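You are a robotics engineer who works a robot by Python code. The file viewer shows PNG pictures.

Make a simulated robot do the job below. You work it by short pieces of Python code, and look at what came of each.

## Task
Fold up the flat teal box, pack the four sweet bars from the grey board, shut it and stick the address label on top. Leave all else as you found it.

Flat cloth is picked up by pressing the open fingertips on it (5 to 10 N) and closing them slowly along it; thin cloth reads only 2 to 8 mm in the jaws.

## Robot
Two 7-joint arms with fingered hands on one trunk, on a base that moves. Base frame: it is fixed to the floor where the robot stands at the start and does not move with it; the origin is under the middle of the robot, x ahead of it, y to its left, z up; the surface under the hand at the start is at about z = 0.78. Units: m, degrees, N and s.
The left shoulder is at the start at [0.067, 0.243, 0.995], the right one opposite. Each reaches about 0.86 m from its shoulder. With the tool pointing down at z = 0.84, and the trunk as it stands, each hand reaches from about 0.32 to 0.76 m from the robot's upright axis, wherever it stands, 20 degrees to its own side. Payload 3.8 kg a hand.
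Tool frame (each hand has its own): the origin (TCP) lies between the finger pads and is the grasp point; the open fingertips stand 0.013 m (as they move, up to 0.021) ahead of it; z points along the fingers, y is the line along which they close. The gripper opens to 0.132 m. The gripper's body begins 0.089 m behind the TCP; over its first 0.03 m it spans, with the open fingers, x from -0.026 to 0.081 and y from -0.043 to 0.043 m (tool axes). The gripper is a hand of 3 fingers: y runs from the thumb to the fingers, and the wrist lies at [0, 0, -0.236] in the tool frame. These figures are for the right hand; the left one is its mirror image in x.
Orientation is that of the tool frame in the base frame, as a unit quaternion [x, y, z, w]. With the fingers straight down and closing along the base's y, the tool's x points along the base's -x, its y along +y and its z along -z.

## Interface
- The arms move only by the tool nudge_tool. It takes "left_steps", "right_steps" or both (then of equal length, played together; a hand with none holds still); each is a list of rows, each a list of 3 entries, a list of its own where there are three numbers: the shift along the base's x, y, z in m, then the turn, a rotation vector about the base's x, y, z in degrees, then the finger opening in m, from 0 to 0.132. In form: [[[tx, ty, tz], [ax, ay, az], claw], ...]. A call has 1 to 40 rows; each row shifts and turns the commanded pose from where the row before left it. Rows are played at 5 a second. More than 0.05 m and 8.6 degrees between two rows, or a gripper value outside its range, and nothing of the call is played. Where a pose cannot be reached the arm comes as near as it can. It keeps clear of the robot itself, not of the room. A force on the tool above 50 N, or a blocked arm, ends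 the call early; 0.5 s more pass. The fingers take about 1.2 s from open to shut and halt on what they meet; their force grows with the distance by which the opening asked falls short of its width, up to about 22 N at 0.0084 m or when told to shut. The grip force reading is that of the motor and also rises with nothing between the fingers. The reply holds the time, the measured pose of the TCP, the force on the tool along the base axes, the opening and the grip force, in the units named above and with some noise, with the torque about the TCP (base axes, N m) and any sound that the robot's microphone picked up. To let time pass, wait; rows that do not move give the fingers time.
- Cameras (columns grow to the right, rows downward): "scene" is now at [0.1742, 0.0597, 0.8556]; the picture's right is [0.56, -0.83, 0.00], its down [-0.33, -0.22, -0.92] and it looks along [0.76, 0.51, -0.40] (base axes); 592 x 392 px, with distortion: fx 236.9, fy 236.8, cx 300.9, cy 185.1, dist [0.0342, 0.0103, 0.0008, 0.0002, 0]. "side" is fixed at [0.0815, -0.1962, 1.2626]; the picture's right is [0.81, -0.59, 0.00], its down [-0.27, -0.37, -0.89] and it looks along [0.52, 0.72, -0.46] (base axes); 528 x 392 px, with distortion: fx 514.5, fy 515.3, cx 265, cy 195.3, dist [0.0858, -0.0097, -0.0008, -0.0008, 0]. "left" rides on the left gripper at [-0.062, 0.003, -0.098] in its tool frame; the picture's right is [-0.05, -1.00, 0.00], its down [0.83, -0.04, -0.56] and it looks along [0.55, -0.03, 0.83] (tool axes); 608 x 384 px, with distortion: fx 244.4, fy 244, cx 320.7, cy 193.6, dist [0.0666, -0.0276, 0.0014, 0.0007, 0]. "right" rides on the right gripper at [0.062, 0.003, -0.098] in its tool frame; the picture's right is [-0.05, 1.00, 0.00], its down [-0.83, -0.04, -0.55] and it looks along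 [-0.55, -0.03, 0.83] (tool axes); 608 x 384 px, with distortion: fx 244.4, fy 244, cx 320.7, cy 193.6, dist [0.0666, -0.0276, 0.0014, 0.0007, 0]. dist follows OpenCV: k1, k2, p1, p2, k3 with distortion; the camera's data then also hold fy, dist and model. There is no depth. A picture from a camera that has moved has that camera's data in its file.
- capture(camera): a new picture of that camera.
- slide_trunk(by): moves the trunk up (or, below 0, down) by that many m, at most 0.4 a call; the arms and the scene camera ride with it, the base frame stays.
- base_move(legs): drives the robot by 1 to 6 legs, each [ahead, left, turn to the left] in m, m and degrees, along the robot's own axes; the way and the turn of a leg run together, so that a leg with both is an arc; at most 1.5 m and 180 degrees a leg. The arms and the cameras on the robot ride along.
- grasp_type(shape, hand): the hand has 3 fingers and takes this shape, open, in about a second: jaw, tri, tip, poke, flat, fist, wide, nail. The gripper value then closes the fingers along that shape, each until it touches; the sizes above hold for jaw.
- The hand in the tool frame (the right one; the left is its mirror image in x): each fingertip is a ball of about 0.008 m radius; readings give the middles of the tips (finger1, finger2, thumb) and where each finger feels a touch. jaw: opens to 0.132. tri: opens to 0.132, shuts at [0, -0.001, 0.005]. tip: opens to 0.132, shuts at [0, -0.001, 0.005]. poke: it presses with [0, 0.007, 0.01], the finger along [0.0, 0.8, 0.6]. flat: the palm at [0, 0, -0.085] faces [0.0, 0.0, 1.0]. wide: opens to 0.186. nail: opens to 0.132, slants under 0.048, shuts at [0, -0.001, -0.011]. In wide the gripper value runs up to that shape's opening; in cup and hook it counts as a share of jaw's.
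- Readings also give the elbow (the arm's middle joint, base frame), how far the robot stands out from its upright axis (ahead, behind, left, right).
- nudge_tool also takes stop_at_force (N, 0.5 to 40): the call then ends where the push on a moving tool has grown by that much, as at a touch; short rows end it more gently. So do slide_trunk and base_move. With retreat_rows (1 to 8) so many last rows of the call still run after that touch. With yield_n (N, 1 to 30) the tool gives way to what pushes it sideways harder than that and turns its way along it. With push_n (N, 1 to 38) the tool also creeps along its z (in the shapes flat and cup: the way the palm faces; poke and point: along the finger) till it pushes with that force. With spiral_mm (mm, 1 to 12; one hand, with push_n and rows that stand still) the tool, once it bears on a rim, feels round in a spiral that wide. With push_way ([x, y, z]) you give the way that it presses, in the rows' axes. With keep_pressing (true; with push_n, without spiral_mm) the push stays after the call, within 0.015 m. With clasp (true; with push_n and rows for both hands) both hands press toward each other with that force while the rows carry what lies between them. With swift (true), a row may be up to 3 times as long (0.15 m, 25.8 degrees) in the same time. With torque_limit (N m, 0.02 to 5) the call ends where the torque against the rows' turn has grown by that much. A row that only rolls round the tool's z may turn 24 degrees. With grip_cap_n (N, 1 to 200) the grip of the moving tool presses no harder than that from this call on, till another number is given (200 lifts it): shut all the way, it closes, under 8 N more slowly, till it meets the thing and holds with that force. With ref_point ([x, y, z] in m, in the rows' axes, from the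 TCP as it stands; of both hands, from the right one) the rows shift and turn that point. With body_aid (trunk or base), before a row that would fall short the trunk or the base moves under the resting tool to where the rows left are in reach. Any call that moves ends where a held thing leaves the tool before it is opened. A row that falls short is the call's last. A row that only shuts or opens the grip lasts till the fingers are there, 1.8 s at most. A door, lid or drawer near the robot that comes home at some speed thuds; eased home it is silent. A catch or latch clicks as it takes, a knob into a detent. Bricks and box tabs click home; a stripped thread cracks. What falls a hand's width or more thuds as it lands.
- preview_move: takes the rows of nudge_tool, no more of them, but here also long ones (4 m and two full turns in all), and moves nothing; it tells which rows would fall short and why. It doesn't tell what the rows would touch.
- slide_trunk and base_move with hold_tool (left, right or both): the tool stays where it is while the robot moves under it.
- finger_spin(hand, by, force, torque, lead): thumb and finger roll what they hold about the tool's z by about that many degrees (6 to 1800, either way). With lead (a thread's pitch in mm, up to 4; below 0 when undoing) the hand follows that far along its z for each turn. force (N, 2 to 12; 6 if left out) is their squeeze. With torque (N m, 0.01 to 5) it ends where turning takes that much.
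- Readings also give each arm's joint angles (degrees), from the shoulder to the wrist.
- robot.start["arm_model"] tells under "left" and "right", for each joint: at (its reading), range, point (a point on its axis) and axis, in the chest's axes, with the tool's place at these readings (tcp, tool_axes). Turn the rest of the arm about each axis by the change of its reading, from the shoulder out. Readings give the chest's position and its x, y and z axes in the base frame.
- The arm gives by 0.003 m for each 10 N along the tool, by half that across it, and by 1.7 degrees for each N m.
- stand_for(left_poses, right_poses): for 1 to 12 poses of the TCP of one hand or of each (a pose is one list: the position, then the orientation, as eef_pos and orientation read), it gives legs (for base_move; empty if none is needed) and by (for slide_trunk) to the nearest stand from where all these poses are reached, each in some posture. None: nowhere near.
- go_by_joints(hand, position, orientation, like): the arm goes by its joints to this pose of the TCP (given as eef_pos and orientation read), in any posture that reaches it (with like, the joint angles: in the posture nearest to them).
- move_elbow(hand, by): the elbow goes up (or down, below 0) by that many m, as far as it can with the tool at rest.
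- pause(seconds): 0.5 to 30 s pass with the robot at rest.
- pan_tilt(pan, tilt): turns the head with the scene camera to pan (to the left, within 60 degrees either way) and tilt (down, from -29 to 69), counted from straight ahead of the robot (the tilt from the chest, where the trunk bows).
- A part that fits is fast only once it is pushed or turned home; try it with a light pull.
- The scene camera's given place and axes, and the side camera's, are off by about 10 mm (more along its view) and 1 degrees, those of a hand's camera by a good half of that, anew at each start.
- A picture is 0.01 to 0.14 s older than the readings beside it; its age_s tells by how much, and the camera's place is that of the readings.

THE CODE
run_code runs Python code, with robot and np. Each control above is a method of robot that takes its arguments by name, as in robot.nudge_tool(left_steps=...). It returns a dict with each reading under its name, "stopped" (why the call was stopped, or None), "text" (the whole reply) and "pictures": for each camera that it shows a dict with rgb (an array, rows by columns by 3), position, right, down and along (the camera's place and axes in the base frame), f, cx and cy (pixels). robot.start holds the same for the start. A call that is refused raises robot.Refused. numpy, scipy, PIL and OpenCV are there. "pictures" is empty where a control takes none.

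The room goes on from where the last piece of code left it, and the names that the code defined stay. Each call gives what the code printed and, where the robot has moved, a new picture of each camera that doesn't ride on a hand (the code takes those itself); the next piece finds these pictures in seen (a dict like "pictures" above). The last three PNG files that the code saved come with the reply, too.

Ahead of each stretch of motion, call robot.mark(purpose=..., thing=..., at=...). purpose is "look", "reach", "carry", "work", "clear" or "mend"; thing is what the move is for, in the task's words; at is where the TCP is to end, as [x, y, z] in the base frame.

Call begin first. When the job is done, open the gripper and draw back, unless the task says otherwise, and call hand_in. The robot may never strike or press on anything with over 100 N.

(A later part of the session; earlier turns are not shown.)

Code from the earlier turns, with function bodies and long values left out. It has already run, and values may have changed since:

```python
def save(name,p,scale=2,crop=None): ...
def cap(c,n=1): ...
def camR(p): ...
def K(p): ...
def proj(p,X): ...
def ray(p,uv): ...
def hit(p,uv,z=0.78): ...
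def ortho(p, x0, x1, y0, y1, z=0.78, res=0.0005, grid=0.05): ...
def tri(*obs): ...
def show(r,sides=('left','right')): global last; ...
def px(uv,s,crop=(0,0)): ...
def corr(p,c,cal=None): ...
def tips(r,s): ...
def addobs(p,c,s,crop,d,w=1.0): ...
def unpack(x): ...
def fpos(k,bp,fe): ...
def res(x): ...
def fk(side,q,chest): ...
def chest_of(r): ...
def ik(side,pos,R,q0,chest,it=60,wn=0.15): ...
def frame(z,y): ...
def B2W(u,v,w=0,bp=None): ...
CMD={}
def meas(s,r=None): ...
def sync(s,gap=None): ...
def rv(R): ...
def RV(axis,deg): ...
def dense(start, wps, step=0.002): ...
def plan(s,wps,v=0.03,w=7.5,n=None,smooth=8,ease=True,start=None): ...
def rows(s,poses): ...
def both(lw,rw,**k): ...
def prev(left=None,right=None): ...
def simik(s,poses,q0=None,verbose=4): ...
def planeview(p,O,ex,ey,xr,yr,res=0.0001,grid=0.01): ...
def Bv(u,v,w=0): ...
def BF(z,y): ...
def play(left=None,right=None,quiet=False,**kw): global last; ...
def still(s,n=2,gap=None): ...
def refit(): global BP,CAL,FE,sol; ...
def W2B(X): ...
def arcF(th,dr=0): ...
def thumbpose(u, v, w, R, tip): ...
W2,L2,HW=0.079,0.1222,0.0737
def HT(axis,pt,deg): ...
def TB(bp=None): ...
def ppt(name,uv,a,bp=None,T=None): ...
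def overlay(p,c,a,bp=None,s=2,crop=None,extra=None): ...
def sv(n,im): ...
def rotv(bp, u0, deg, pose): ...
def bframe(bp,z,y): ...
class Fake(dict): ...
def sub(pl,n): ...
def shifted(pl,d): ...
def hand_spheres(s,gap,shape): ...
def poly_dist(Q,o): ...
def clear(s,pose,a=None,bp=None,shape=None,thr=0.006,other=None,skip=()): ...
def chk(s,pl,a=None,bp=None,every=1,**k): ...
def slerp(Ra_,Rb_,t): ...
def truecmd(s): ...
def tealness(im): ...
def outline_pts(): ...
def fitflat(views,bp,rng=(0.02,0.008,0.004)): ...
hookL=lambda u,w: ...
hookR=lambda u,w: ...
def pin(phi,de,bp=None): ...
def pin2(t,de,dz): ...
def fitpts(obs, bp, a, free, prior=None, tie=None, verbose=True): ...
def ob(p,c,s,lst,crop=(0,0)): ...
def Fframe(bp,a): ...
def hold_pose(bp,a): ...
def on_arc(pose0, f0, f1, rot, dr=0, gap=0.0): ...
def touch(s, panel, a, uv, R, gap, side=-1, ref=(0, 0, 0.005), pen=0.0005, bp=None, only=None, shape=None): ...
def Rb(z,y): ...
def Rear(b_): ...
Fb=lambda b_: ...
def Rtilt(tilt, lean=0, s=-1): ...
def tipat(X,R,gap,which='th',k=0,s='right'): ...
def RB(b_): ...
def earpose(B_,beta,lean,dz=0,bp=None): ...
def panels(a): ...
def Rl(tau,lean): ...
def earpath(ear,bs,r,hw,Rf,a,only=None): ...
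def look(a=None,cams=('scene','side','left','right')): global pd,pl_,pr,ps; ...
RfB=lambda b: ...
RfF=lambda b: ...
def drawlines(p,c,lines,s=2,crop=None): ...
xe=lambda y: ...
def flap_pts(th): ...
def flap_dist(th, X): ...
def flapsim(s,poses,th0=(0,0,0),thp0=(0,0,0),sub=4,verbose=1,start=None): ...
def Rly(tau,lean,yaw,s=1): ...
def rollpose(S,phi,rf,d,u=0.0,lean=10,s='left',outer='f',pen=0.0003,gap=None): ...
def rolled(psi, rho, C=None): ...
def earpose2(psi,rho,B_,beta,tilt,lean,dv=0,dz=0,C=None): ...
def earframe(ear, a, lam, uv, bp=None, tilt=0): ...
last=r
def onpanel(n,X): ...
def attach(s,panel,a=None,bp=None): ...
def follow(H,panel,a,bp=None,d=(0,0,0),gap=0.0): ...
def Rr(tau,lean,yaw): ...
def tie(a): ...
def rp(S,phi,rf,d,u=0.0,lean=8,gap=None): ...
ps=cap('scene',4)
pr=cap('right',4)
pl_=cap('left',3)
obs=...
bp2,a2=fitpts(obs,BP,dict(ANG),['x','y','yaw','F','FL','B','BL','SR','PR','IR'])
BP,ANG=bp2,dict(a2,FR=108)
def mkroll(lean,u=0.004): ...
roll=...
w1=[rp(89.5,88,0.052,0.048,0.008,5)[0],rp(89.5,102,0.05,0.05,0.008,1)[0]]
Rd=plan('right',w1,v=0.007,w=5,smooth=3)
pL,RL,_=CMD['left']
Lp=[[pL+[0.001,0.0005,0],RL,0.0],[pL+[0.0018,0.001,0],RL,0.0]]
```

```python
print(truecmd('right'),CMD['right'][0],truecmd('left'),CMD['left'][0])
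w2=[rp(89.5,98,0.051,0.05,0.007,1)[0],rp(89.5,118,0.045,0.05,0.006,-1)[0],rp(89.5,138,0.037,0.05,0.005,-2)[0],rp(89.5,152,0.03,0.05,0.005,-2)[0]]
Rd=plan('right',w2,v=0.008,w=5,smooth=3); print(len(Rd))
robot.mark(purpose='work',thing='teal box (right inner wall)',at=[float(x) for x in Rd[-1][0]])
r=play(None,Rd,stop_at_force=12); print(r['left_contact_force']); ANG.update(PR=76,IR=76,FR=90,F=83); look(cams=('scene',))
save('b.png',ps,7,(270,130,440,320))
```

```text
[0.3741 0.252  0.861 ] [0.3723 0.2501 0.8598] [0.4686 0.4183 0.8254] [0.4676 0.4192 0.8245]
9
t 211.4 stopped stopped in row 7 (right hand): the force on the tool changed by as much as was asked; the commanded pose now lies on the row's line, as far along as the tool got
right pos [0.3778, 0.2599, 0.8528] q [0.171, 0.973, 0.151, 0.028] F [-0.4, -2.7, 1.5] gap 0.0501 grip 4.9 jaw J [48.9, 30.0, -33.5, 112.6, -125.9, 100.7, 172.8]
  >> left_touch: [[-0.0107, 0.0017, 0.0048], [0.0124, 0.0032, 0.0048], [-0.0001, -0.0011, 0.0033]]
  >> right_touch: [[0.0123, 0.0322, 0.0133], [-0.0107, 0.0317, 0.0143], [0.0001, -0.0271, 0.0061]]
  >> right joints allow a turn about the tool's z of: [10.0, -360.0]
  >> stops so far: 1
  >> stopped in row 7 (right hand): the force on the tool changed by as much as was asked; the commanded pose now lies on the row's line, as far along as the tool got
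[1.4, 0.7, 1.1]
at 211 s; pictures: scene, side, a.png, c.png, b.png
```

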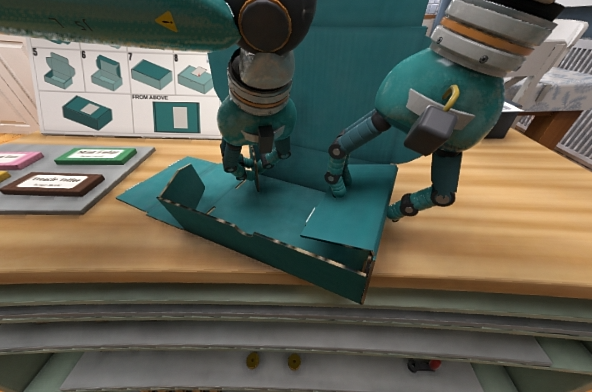

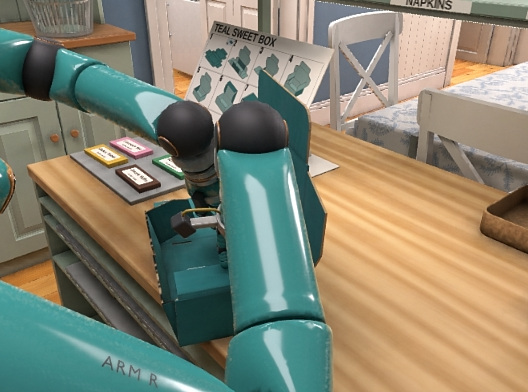

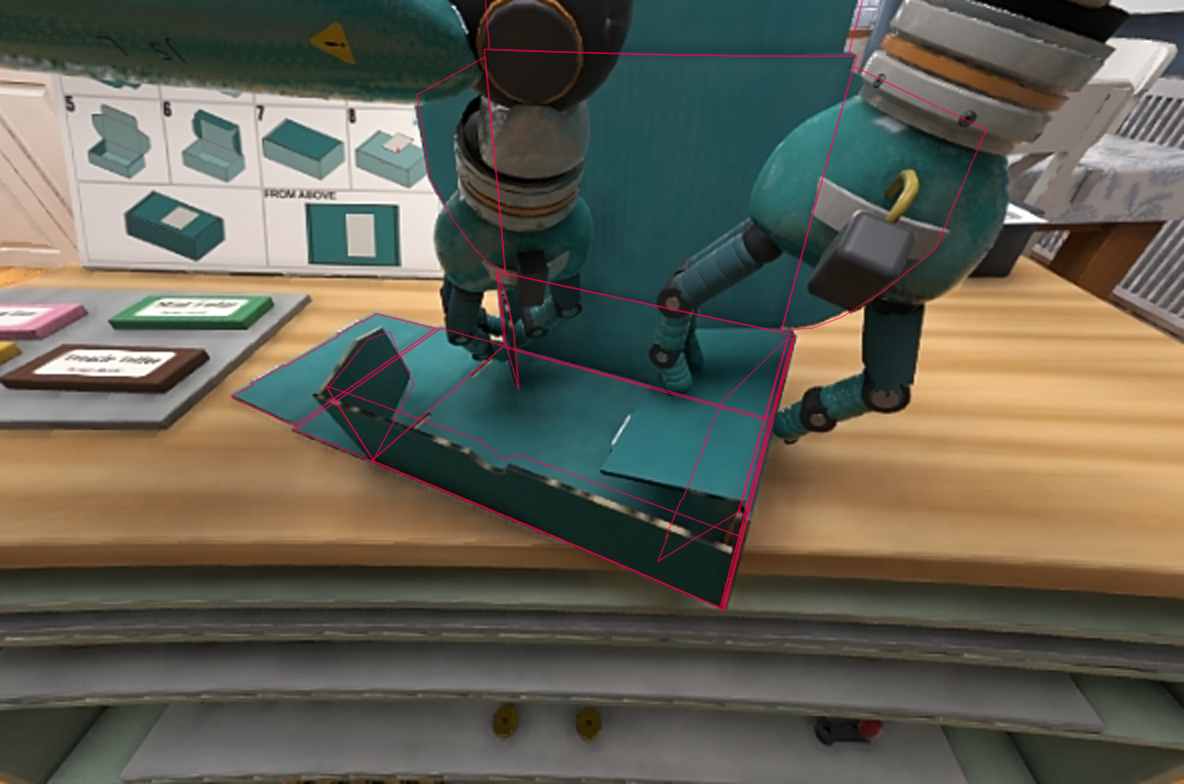

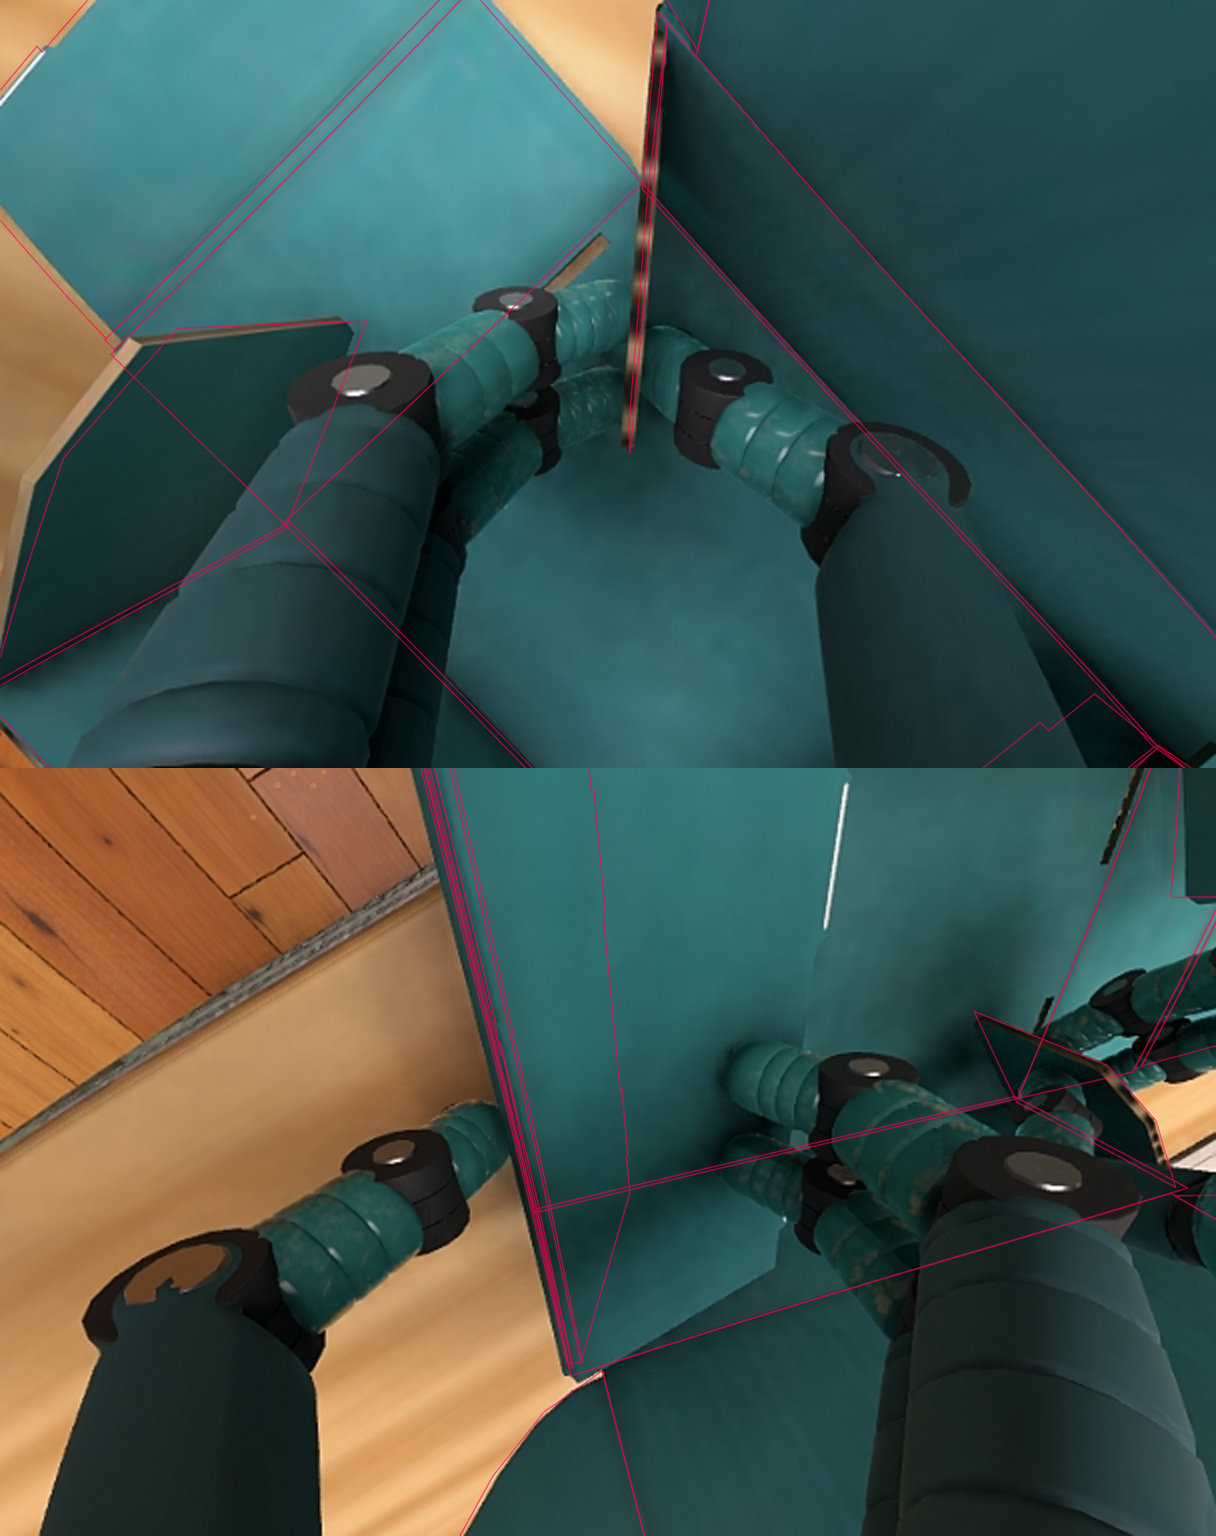

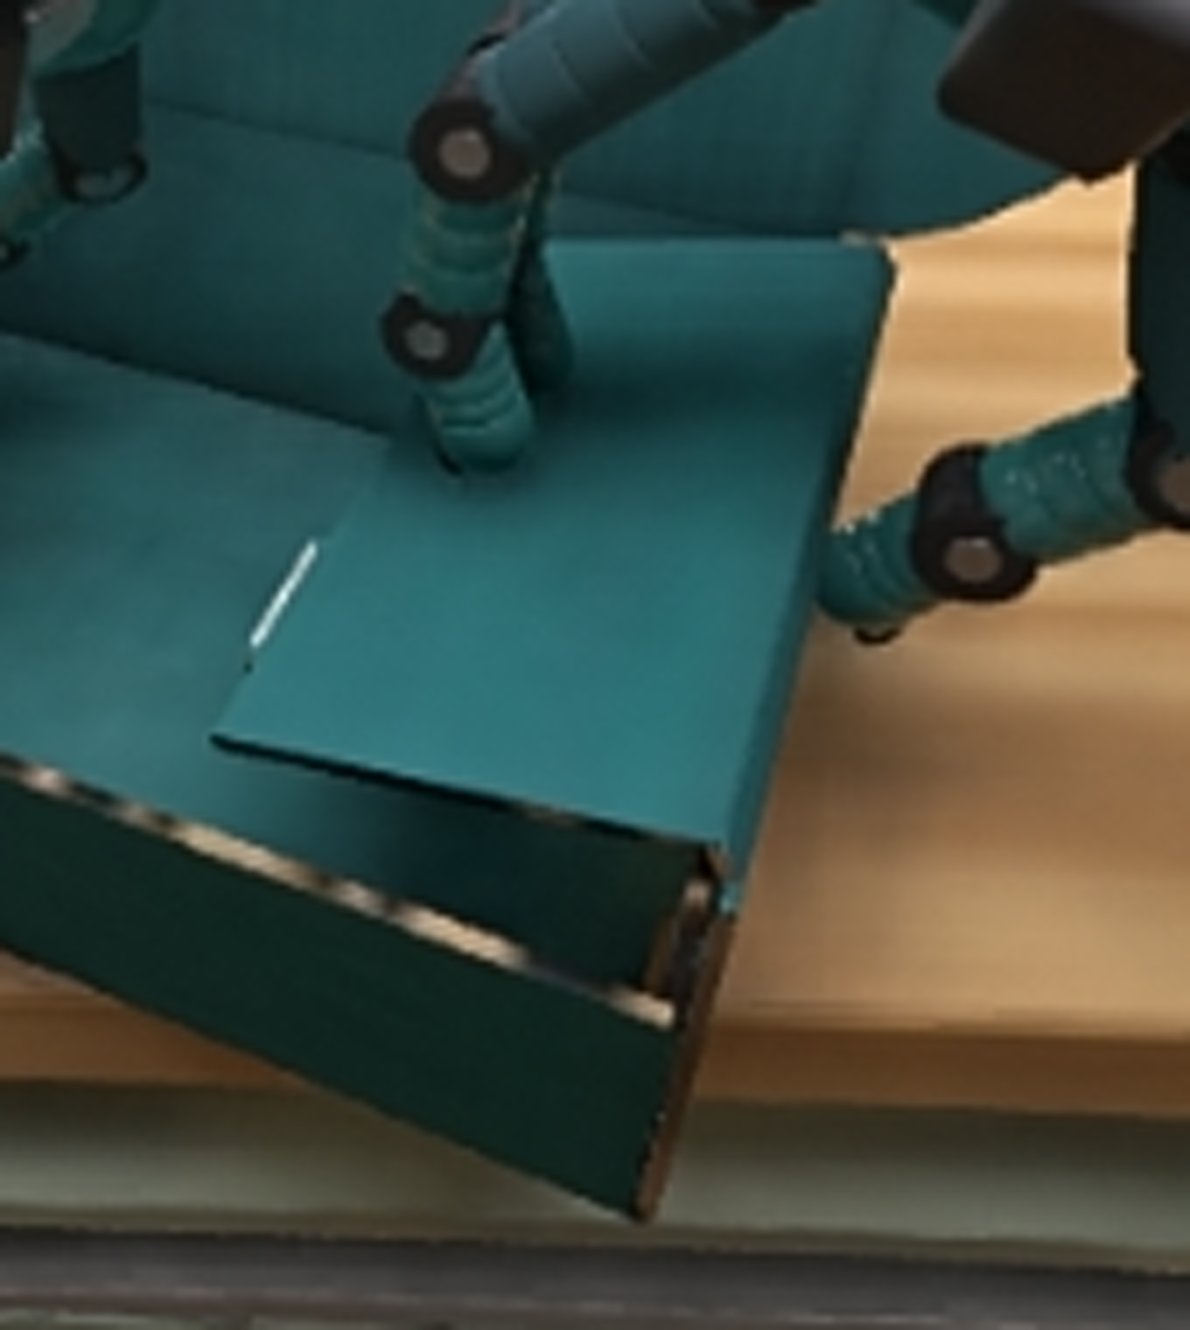

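```python
ps=cap('scene',6); pr=cap('right',6); pd=cap('side',6)
save('a.png',ps,16,(335,225,395,310)); save('b.png',pd,12,(140,250,240,355)); save('c.png',pr,8,(230,220,400,330))
```

```text
at 211 s; pictures: a.png, b.png, c.png
```

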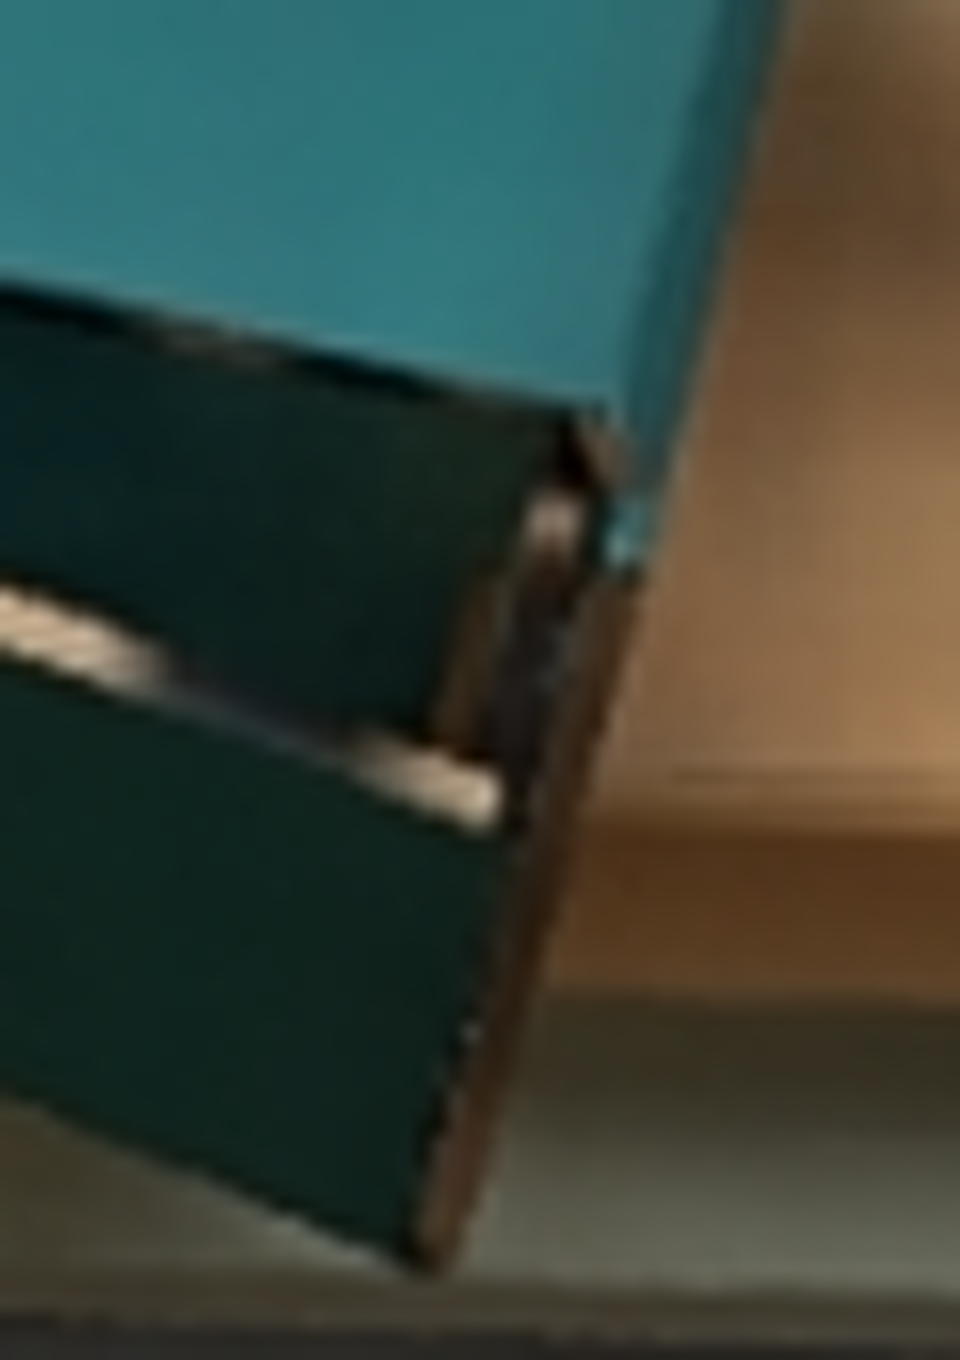

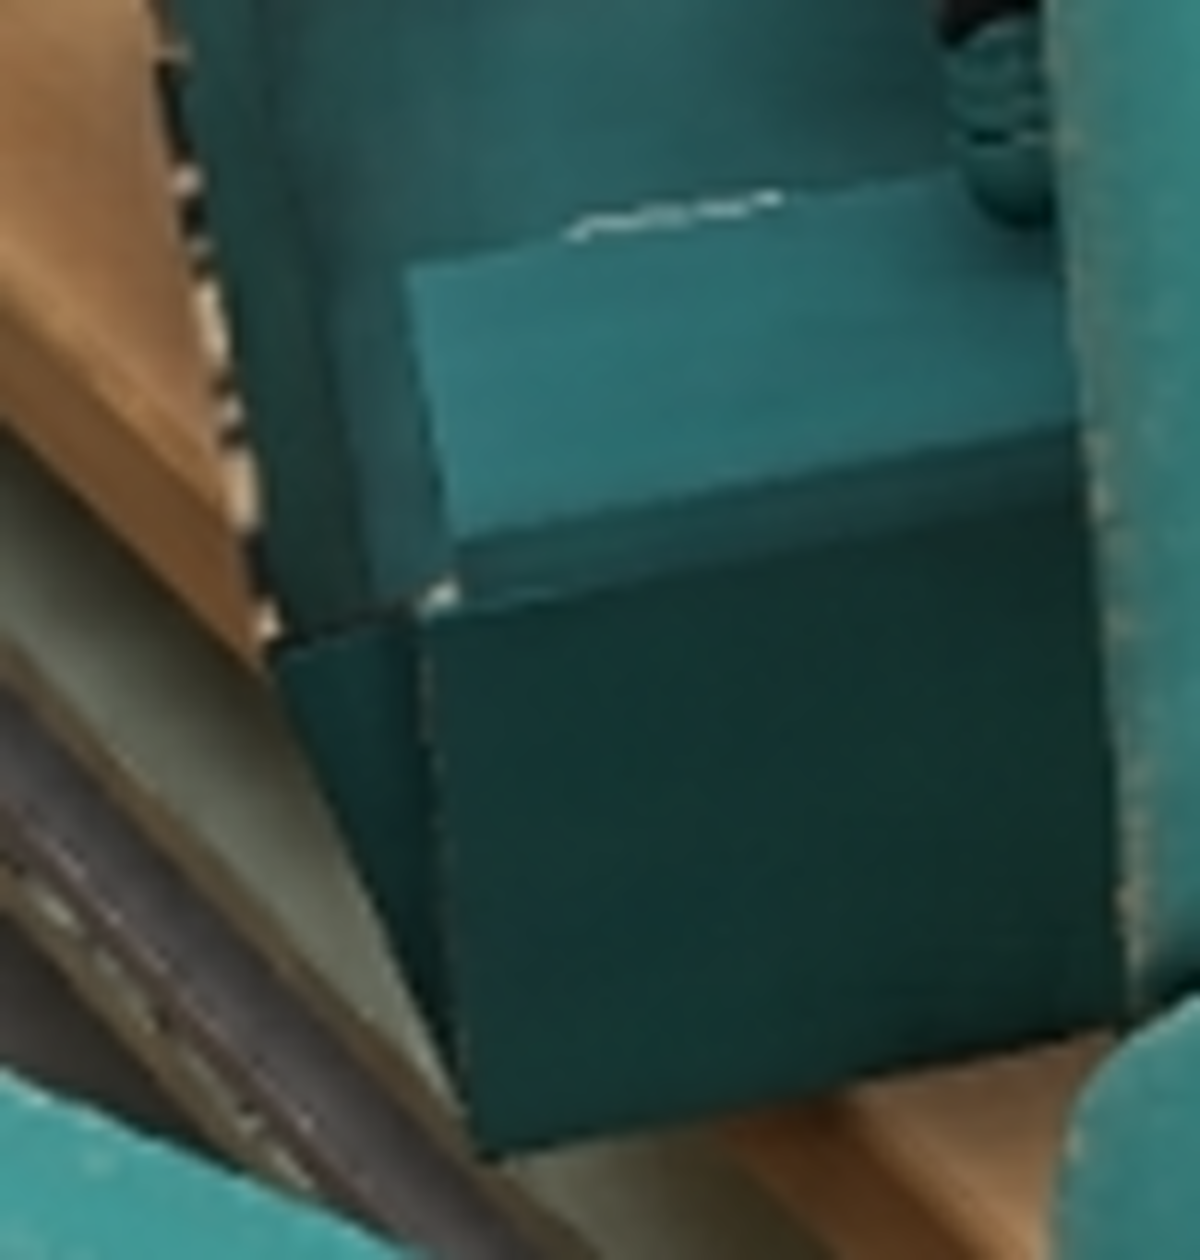

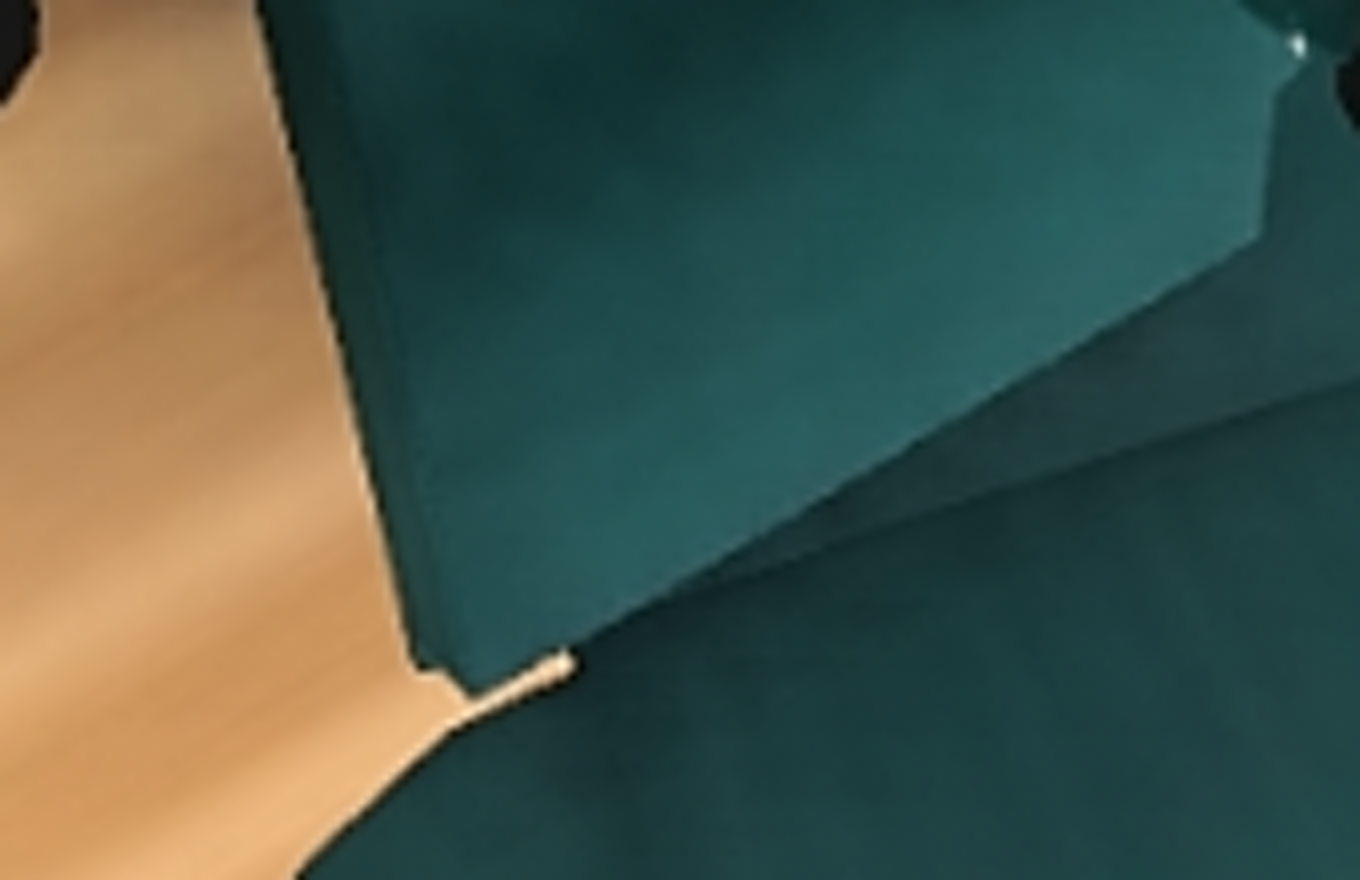

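```python
CMD['right'][0]=truecmd('right'); print(W2B(CMD['right'][0]),W2B(meas('right')[0]),CMD['right'][2],W2B(tips(last,'right')))
print(np.degrees(rv(meas('right')[1]@CMD['right'][1].T)))
CMD['right'][1]=meas('right')[1]
for S,th in ((90,195),(82,180),(74,175),(66,174),(66,178)):
    pz,tau=rp(S,th-S,0.062,0.052,0.006,0); print(S,th,W2B(pz[0]).round(4),round(tau),round(pz[2],4))
```

```text
[ 0.0098 -0.0993  0.0682] [ 0.011  -0.0984  0.0708] 0.03924550477684485 [[-0.0009 -0.0661  0.076 ]
 [ 0.0228 -0.0664  0.0764]
 [ 0.0107 -0.1294  0.0562]]
[-7.7908  4.5189  0.3596]
90 195 [ 0.006  -0.0998  0.0706] 9 0.0497
82 180 [ 0.006  -0.1109  0.0762] 22 0.0511
74 175 [ 0.006  -0.1211  0.0757] 28 0.0505
66 174 [ 0.006  -0.1303  0.0723] 31 0.0491
66 178 [ 0.006  -0.1295  0.0706] 27 0.0482
at 211 s; pictures: scene, side
```

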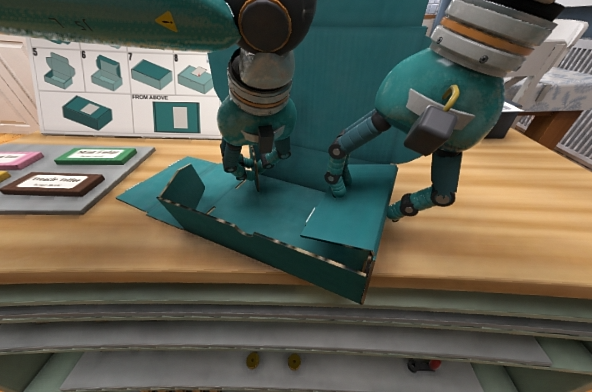

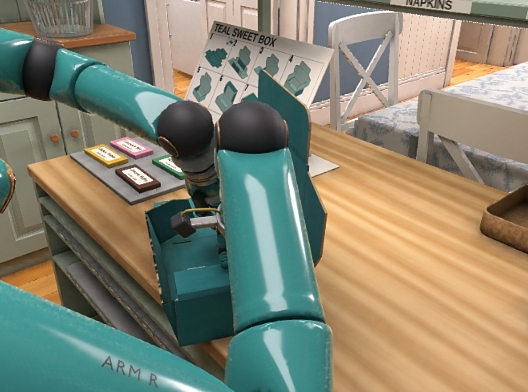

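```python
def rollpose(S,phi,rf,d,u=0.0,lean=10,s='left',outer='f',pen=0.0003,gap=None,Pf=0.45):
    sg=1 if s=='left' else -1
    p=flap_pts((S,phi*Pf,phi*(1-Pf))); a0=np.radians(S); a2=np.radians(S+phi); ex=0
    for it in range(2):
        ro,ri=(0.0076+ex,0.0076) if outer=='f' else (0.0076,0.0076+ex)
        A=p[0]+rf*np.array([np.cos(a0),np.sin(a0)])+(ro+0.001-pen)*np.array([np.sin(a0),-np.cos(a0)])
        Bq=p[2]+d*np.array([np.cos(a2),np.sin(a2)])+(ri+0.001-pen)*np.array([np.sin(a2),-np.cos(a2)])
        e=A-Bq; tau=np.degrees(np.arctan2(-e[1],e[0])); g=max(0,np.linalg.norm(e)-0.0165) if gap is None else gap
        ex=0.012*abs(np.sin(np.radians(lean))*np.sin(np.radians(tau+(90-(S if outer=='f' else S+phi)))))
    R=Rb(np.array([np.sin(np.radians(lean)),-sg*np.cos(np.radians(lean))*np.sin(np.radians(tau)),-np.cos(np.radians(lean))*np.cos(np.radians(tau))]),np.array([0,sg*e[0],e[1]])*(1 if outer=='f' else -1))
    M=(A+Bq)/2
    return (B2W(u,sg*M[0],M[1])-R@np.array([0,0,0.0045]),R,g),tau
def resync(s,gap=None):
    CMD[s][1]=meas(s)[1]
    if gap is not None: CMD[s][2]=gap
    CMD[s][0]=truecmd(s)
resync('right',0.049); print(W2B(CMD['right'][0]),W2B(meas('right')[0]))
wT=[rp(S,th-S,0.06,0.054,0.009,0)[0] for S,th in ((83,181),(75,176),(66,175),(66,178))]
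for w_ in wT: print(W2B(w_[0]).round(4),round(w_[2],4))
Rd=plan('right',wT,v=0.008,w=5,smooth=3); print(len(Rd))
r=prev(None,Rd)
robot.mark(purpose='work',thing='teal box (right inner wall)',at=[float(x) for x in Rd[-1][0]])
r=play(None,Rd); print(r['left_contact_force']); ANG.update(SR=66,PR=50,IR=62,FR=88,BR=88,F=86); look(cams=('scene',))
save('b.png',ps,7,(270,130,440,320))
```

```text
[ 0.0098 -0.0992  0.0699] [ 0.011  -0.0984  0.0708]
[ 0.009  -0.1078  0.0747] 0.0519
[ 0.009  -0.118   0.0746] 0.0512
[ 0.009  -0.1281  0.071 ] 0.0492
[ 0.009  -0.1276  0.0696] 0.0484
6
PREVIEW: every row is in reach
right fingertips at the last pose, as now bent (base frame): [[0.365, 0.266, 0.862], [0.387, 0.258, 0.863], [0.356, 0.207, 0.832]]
t 213.1 stopped None
right pos [0.3663, 0.2338, 0.8535] q [0.163, 0.956, 0.241, 0.039] F [-1.4, 0.9, 6.8] gap 0.0501 grip 0.0 jaw J [38.0, 35.5, -25.7, 119.5, -122.3, 91.2, 166.0]
  >> left_touch: [[-0.0109, 0.0017, 0.0047], [0.0126, 0.0029, 0.0054], [0.0004, -0.0008, 0.003]]
  >> right_touch: [[0.0103, 0.0346, 0.014], [-0.0118, 0.0341, 0.0136], -]
  >> right joints allow a turn about the tool's z of: [30.0, -360.0]
  >> stops so far: 1
[1.3, 0.9, 3.5]
at 213 s; pictures: scene, side, a.png, c.png, b.png
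```

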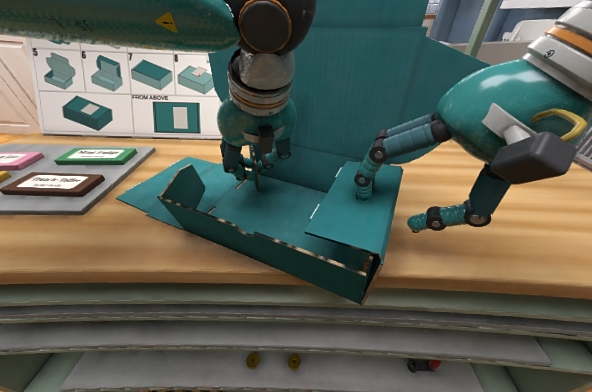

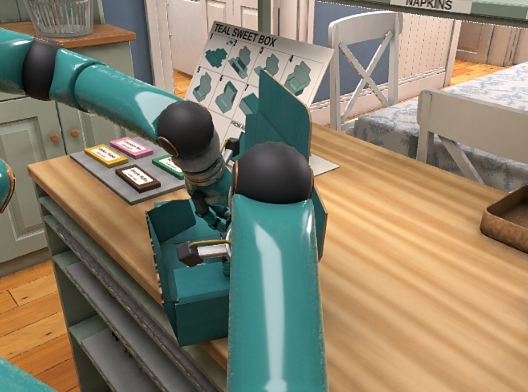

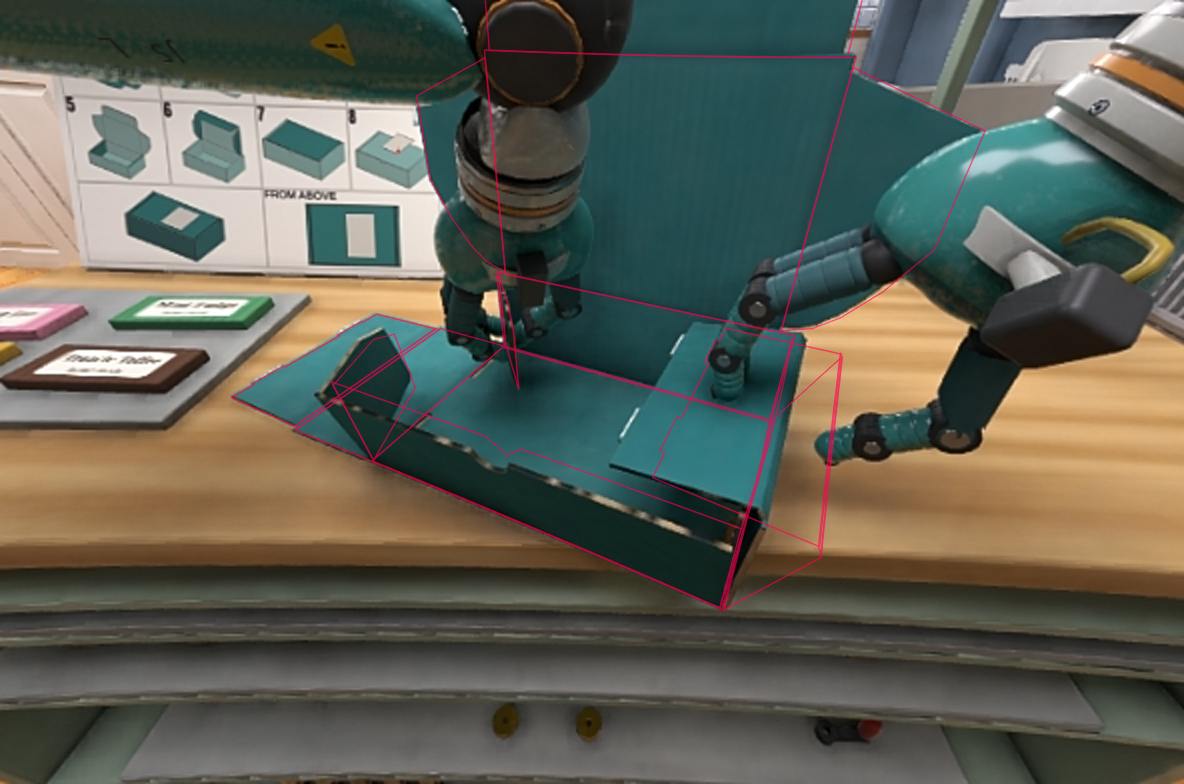

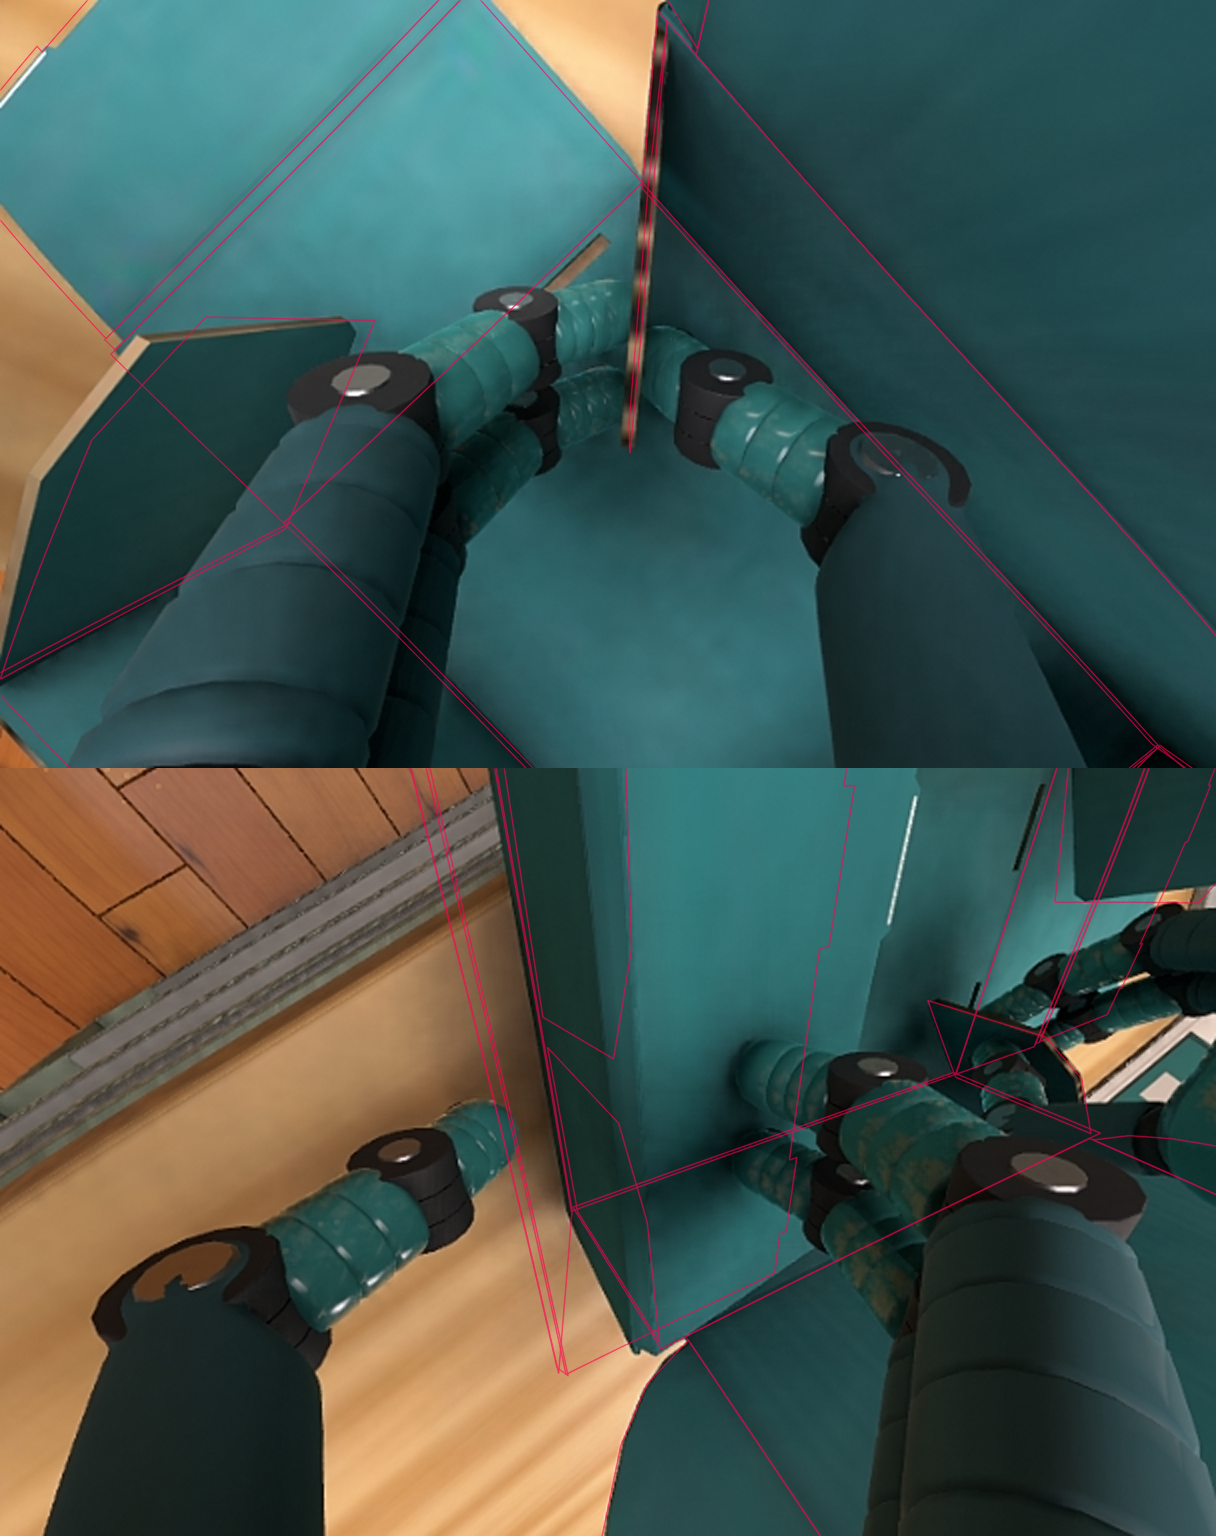

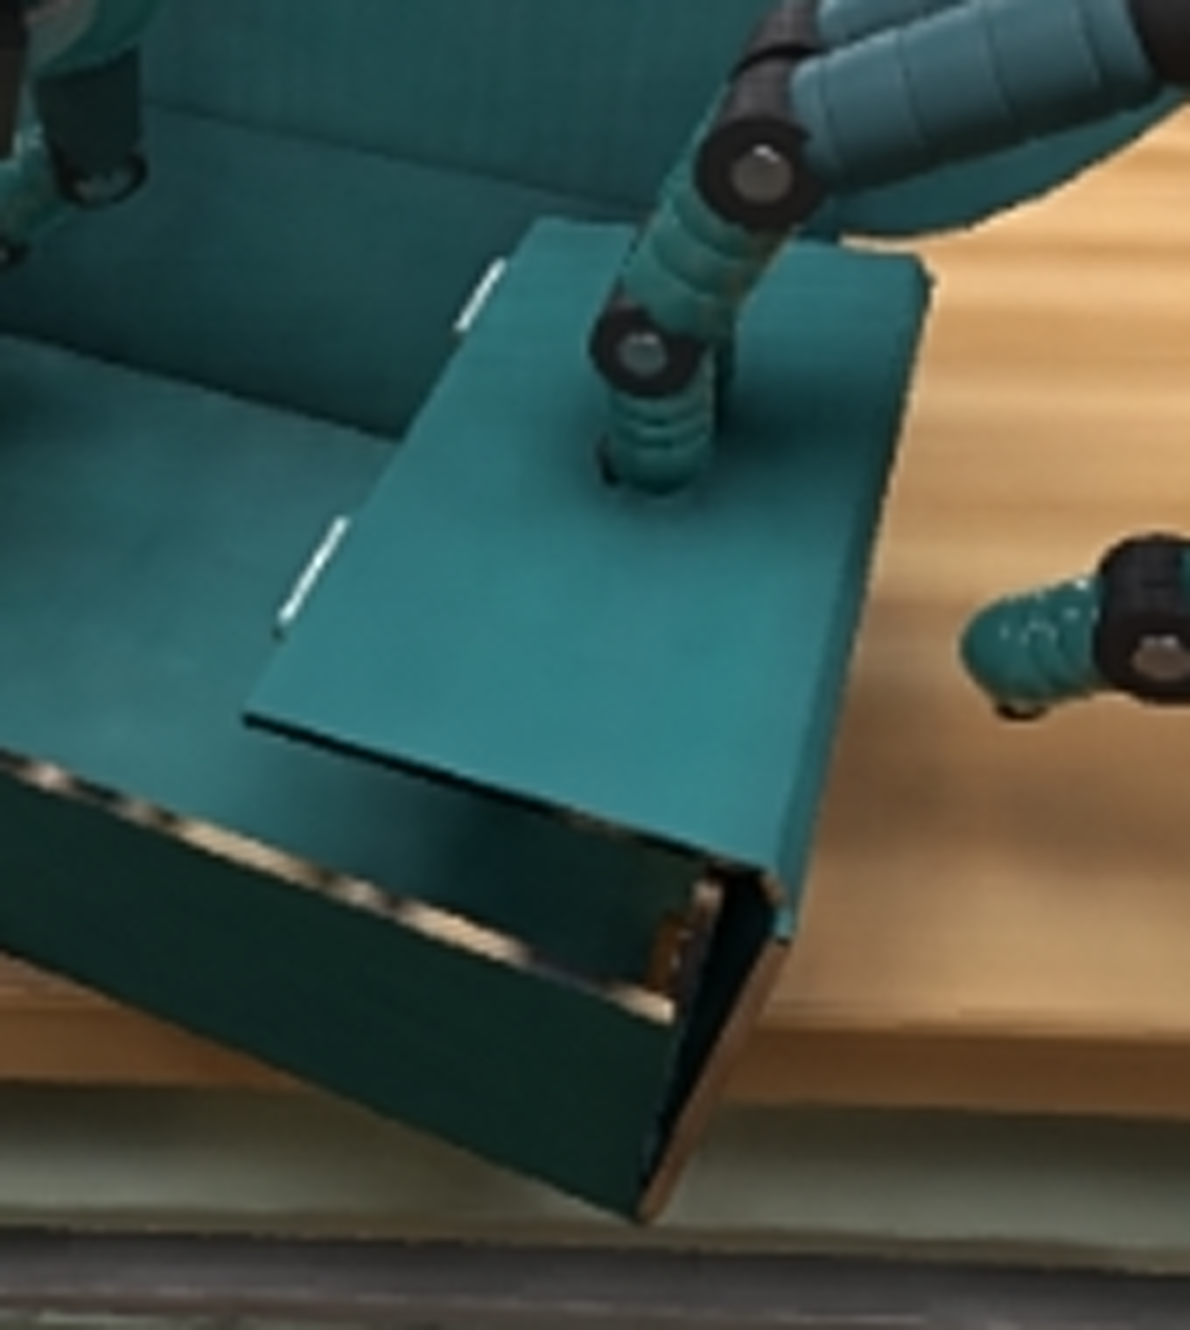

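```python
obs=ob(ps,'scene',7,[('IR',(.0735,-.2744,-0.002),(540,218)),('IR',(-.0735,-.2744,-0.002),(243,713)),('SR',(W2,-.1965,-0.002),(934,285)),('SR',(-W2,-.1965,-0.002),(791,941)),('bot',(-W2,-L2,-0.002),(645,1224)),('F',(-.1527,-.121,-0.001),(675,1010)),('IR',(-.0765,-.2008,-0.002),(772,868))],(270,130))
obs+=ob(ps,'scene',2,[('IL',(-.0735,.2744),(231,396)),('IL',(.0735,.2744),(373,314)),('F',(-.1527,.121,-0.001),(316,394))])
obs+=ob(pr,'right',2,[('SR',(W2,-.1965,-0.002),(635,1352-768)),('bot',(W2,-L2,-0.002),(568,1212-768)),('IR',(.0765,-.2008,-0.002),(655,1355-768)),('IR',(-.028,-.2744,-0.002),(881,941-768))])
obs+=ob(pl_,'left',2,[('BL',(.1347,.1953),(633,444)),('FL',(-.0815,.1953),(345,320)),('FL',(-.1347,.1953),(149,343)),('B',(.1535,.121),(662,6))])
BP,ANG=fitpts(obs,BP,dict(ANG,F=80,SR=83,PR=25,IR=78),['x','y','yaw','F','FL','B','BL','SR','PR','IR'])
print(W2B(tips(last,'right')),[onpanel('IR',t).round(4) for t in tips(last,'right')[:2]])
print(W2B(ppt('F',(-.1527,-.121),ANG)),W2B(ppt('FR',(-.1474,-.1712),dict(ANG,FR=88))),W2B(ppt('IR',(0,-.2008),ANG)))
sv('a.png',overlay(ps,'scene',ANG,s=7,crop=(270,130,440,320))); sv('c.png',overlay(pr,'right',ANG,s=2))
```

```text
bp [ 0.402   0.356   0.782  -0.3456] yaw -19.80 {'F': 78.8, 'B': 86.6, 'Lid': -0.5, 'FR': 88.0, 'FL': 70.9, 'BR': 88.0, 'BL': 132.5, 'SR': 85.3, 'SL': 0.2, 'PR': 30.8, 'IR': 71.2}
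 resid [1.5 1.4 0.8 1.6 0.5 2.4 1.1 0.9 2.2 1.7 2.  1.3 2.3 2.3 2.  8.3 0.9 1. ]
[[-0.0041 -0.094   0.0847]
 [ 0.0192 -0.0932  0.0835]
 [ 0.0075 -0.1534  0.0526]] [array([-0.0041, -0.2319, -0.0118]), array([ 0.0192, -0.2328, -0.0108])]
[-0.0923 -0.121   0.0715] [-0.043  -0.1218  0.0759] [ 0.     -0.1264  0.0769]
at 213 s; pictures: a.png, c.png
```

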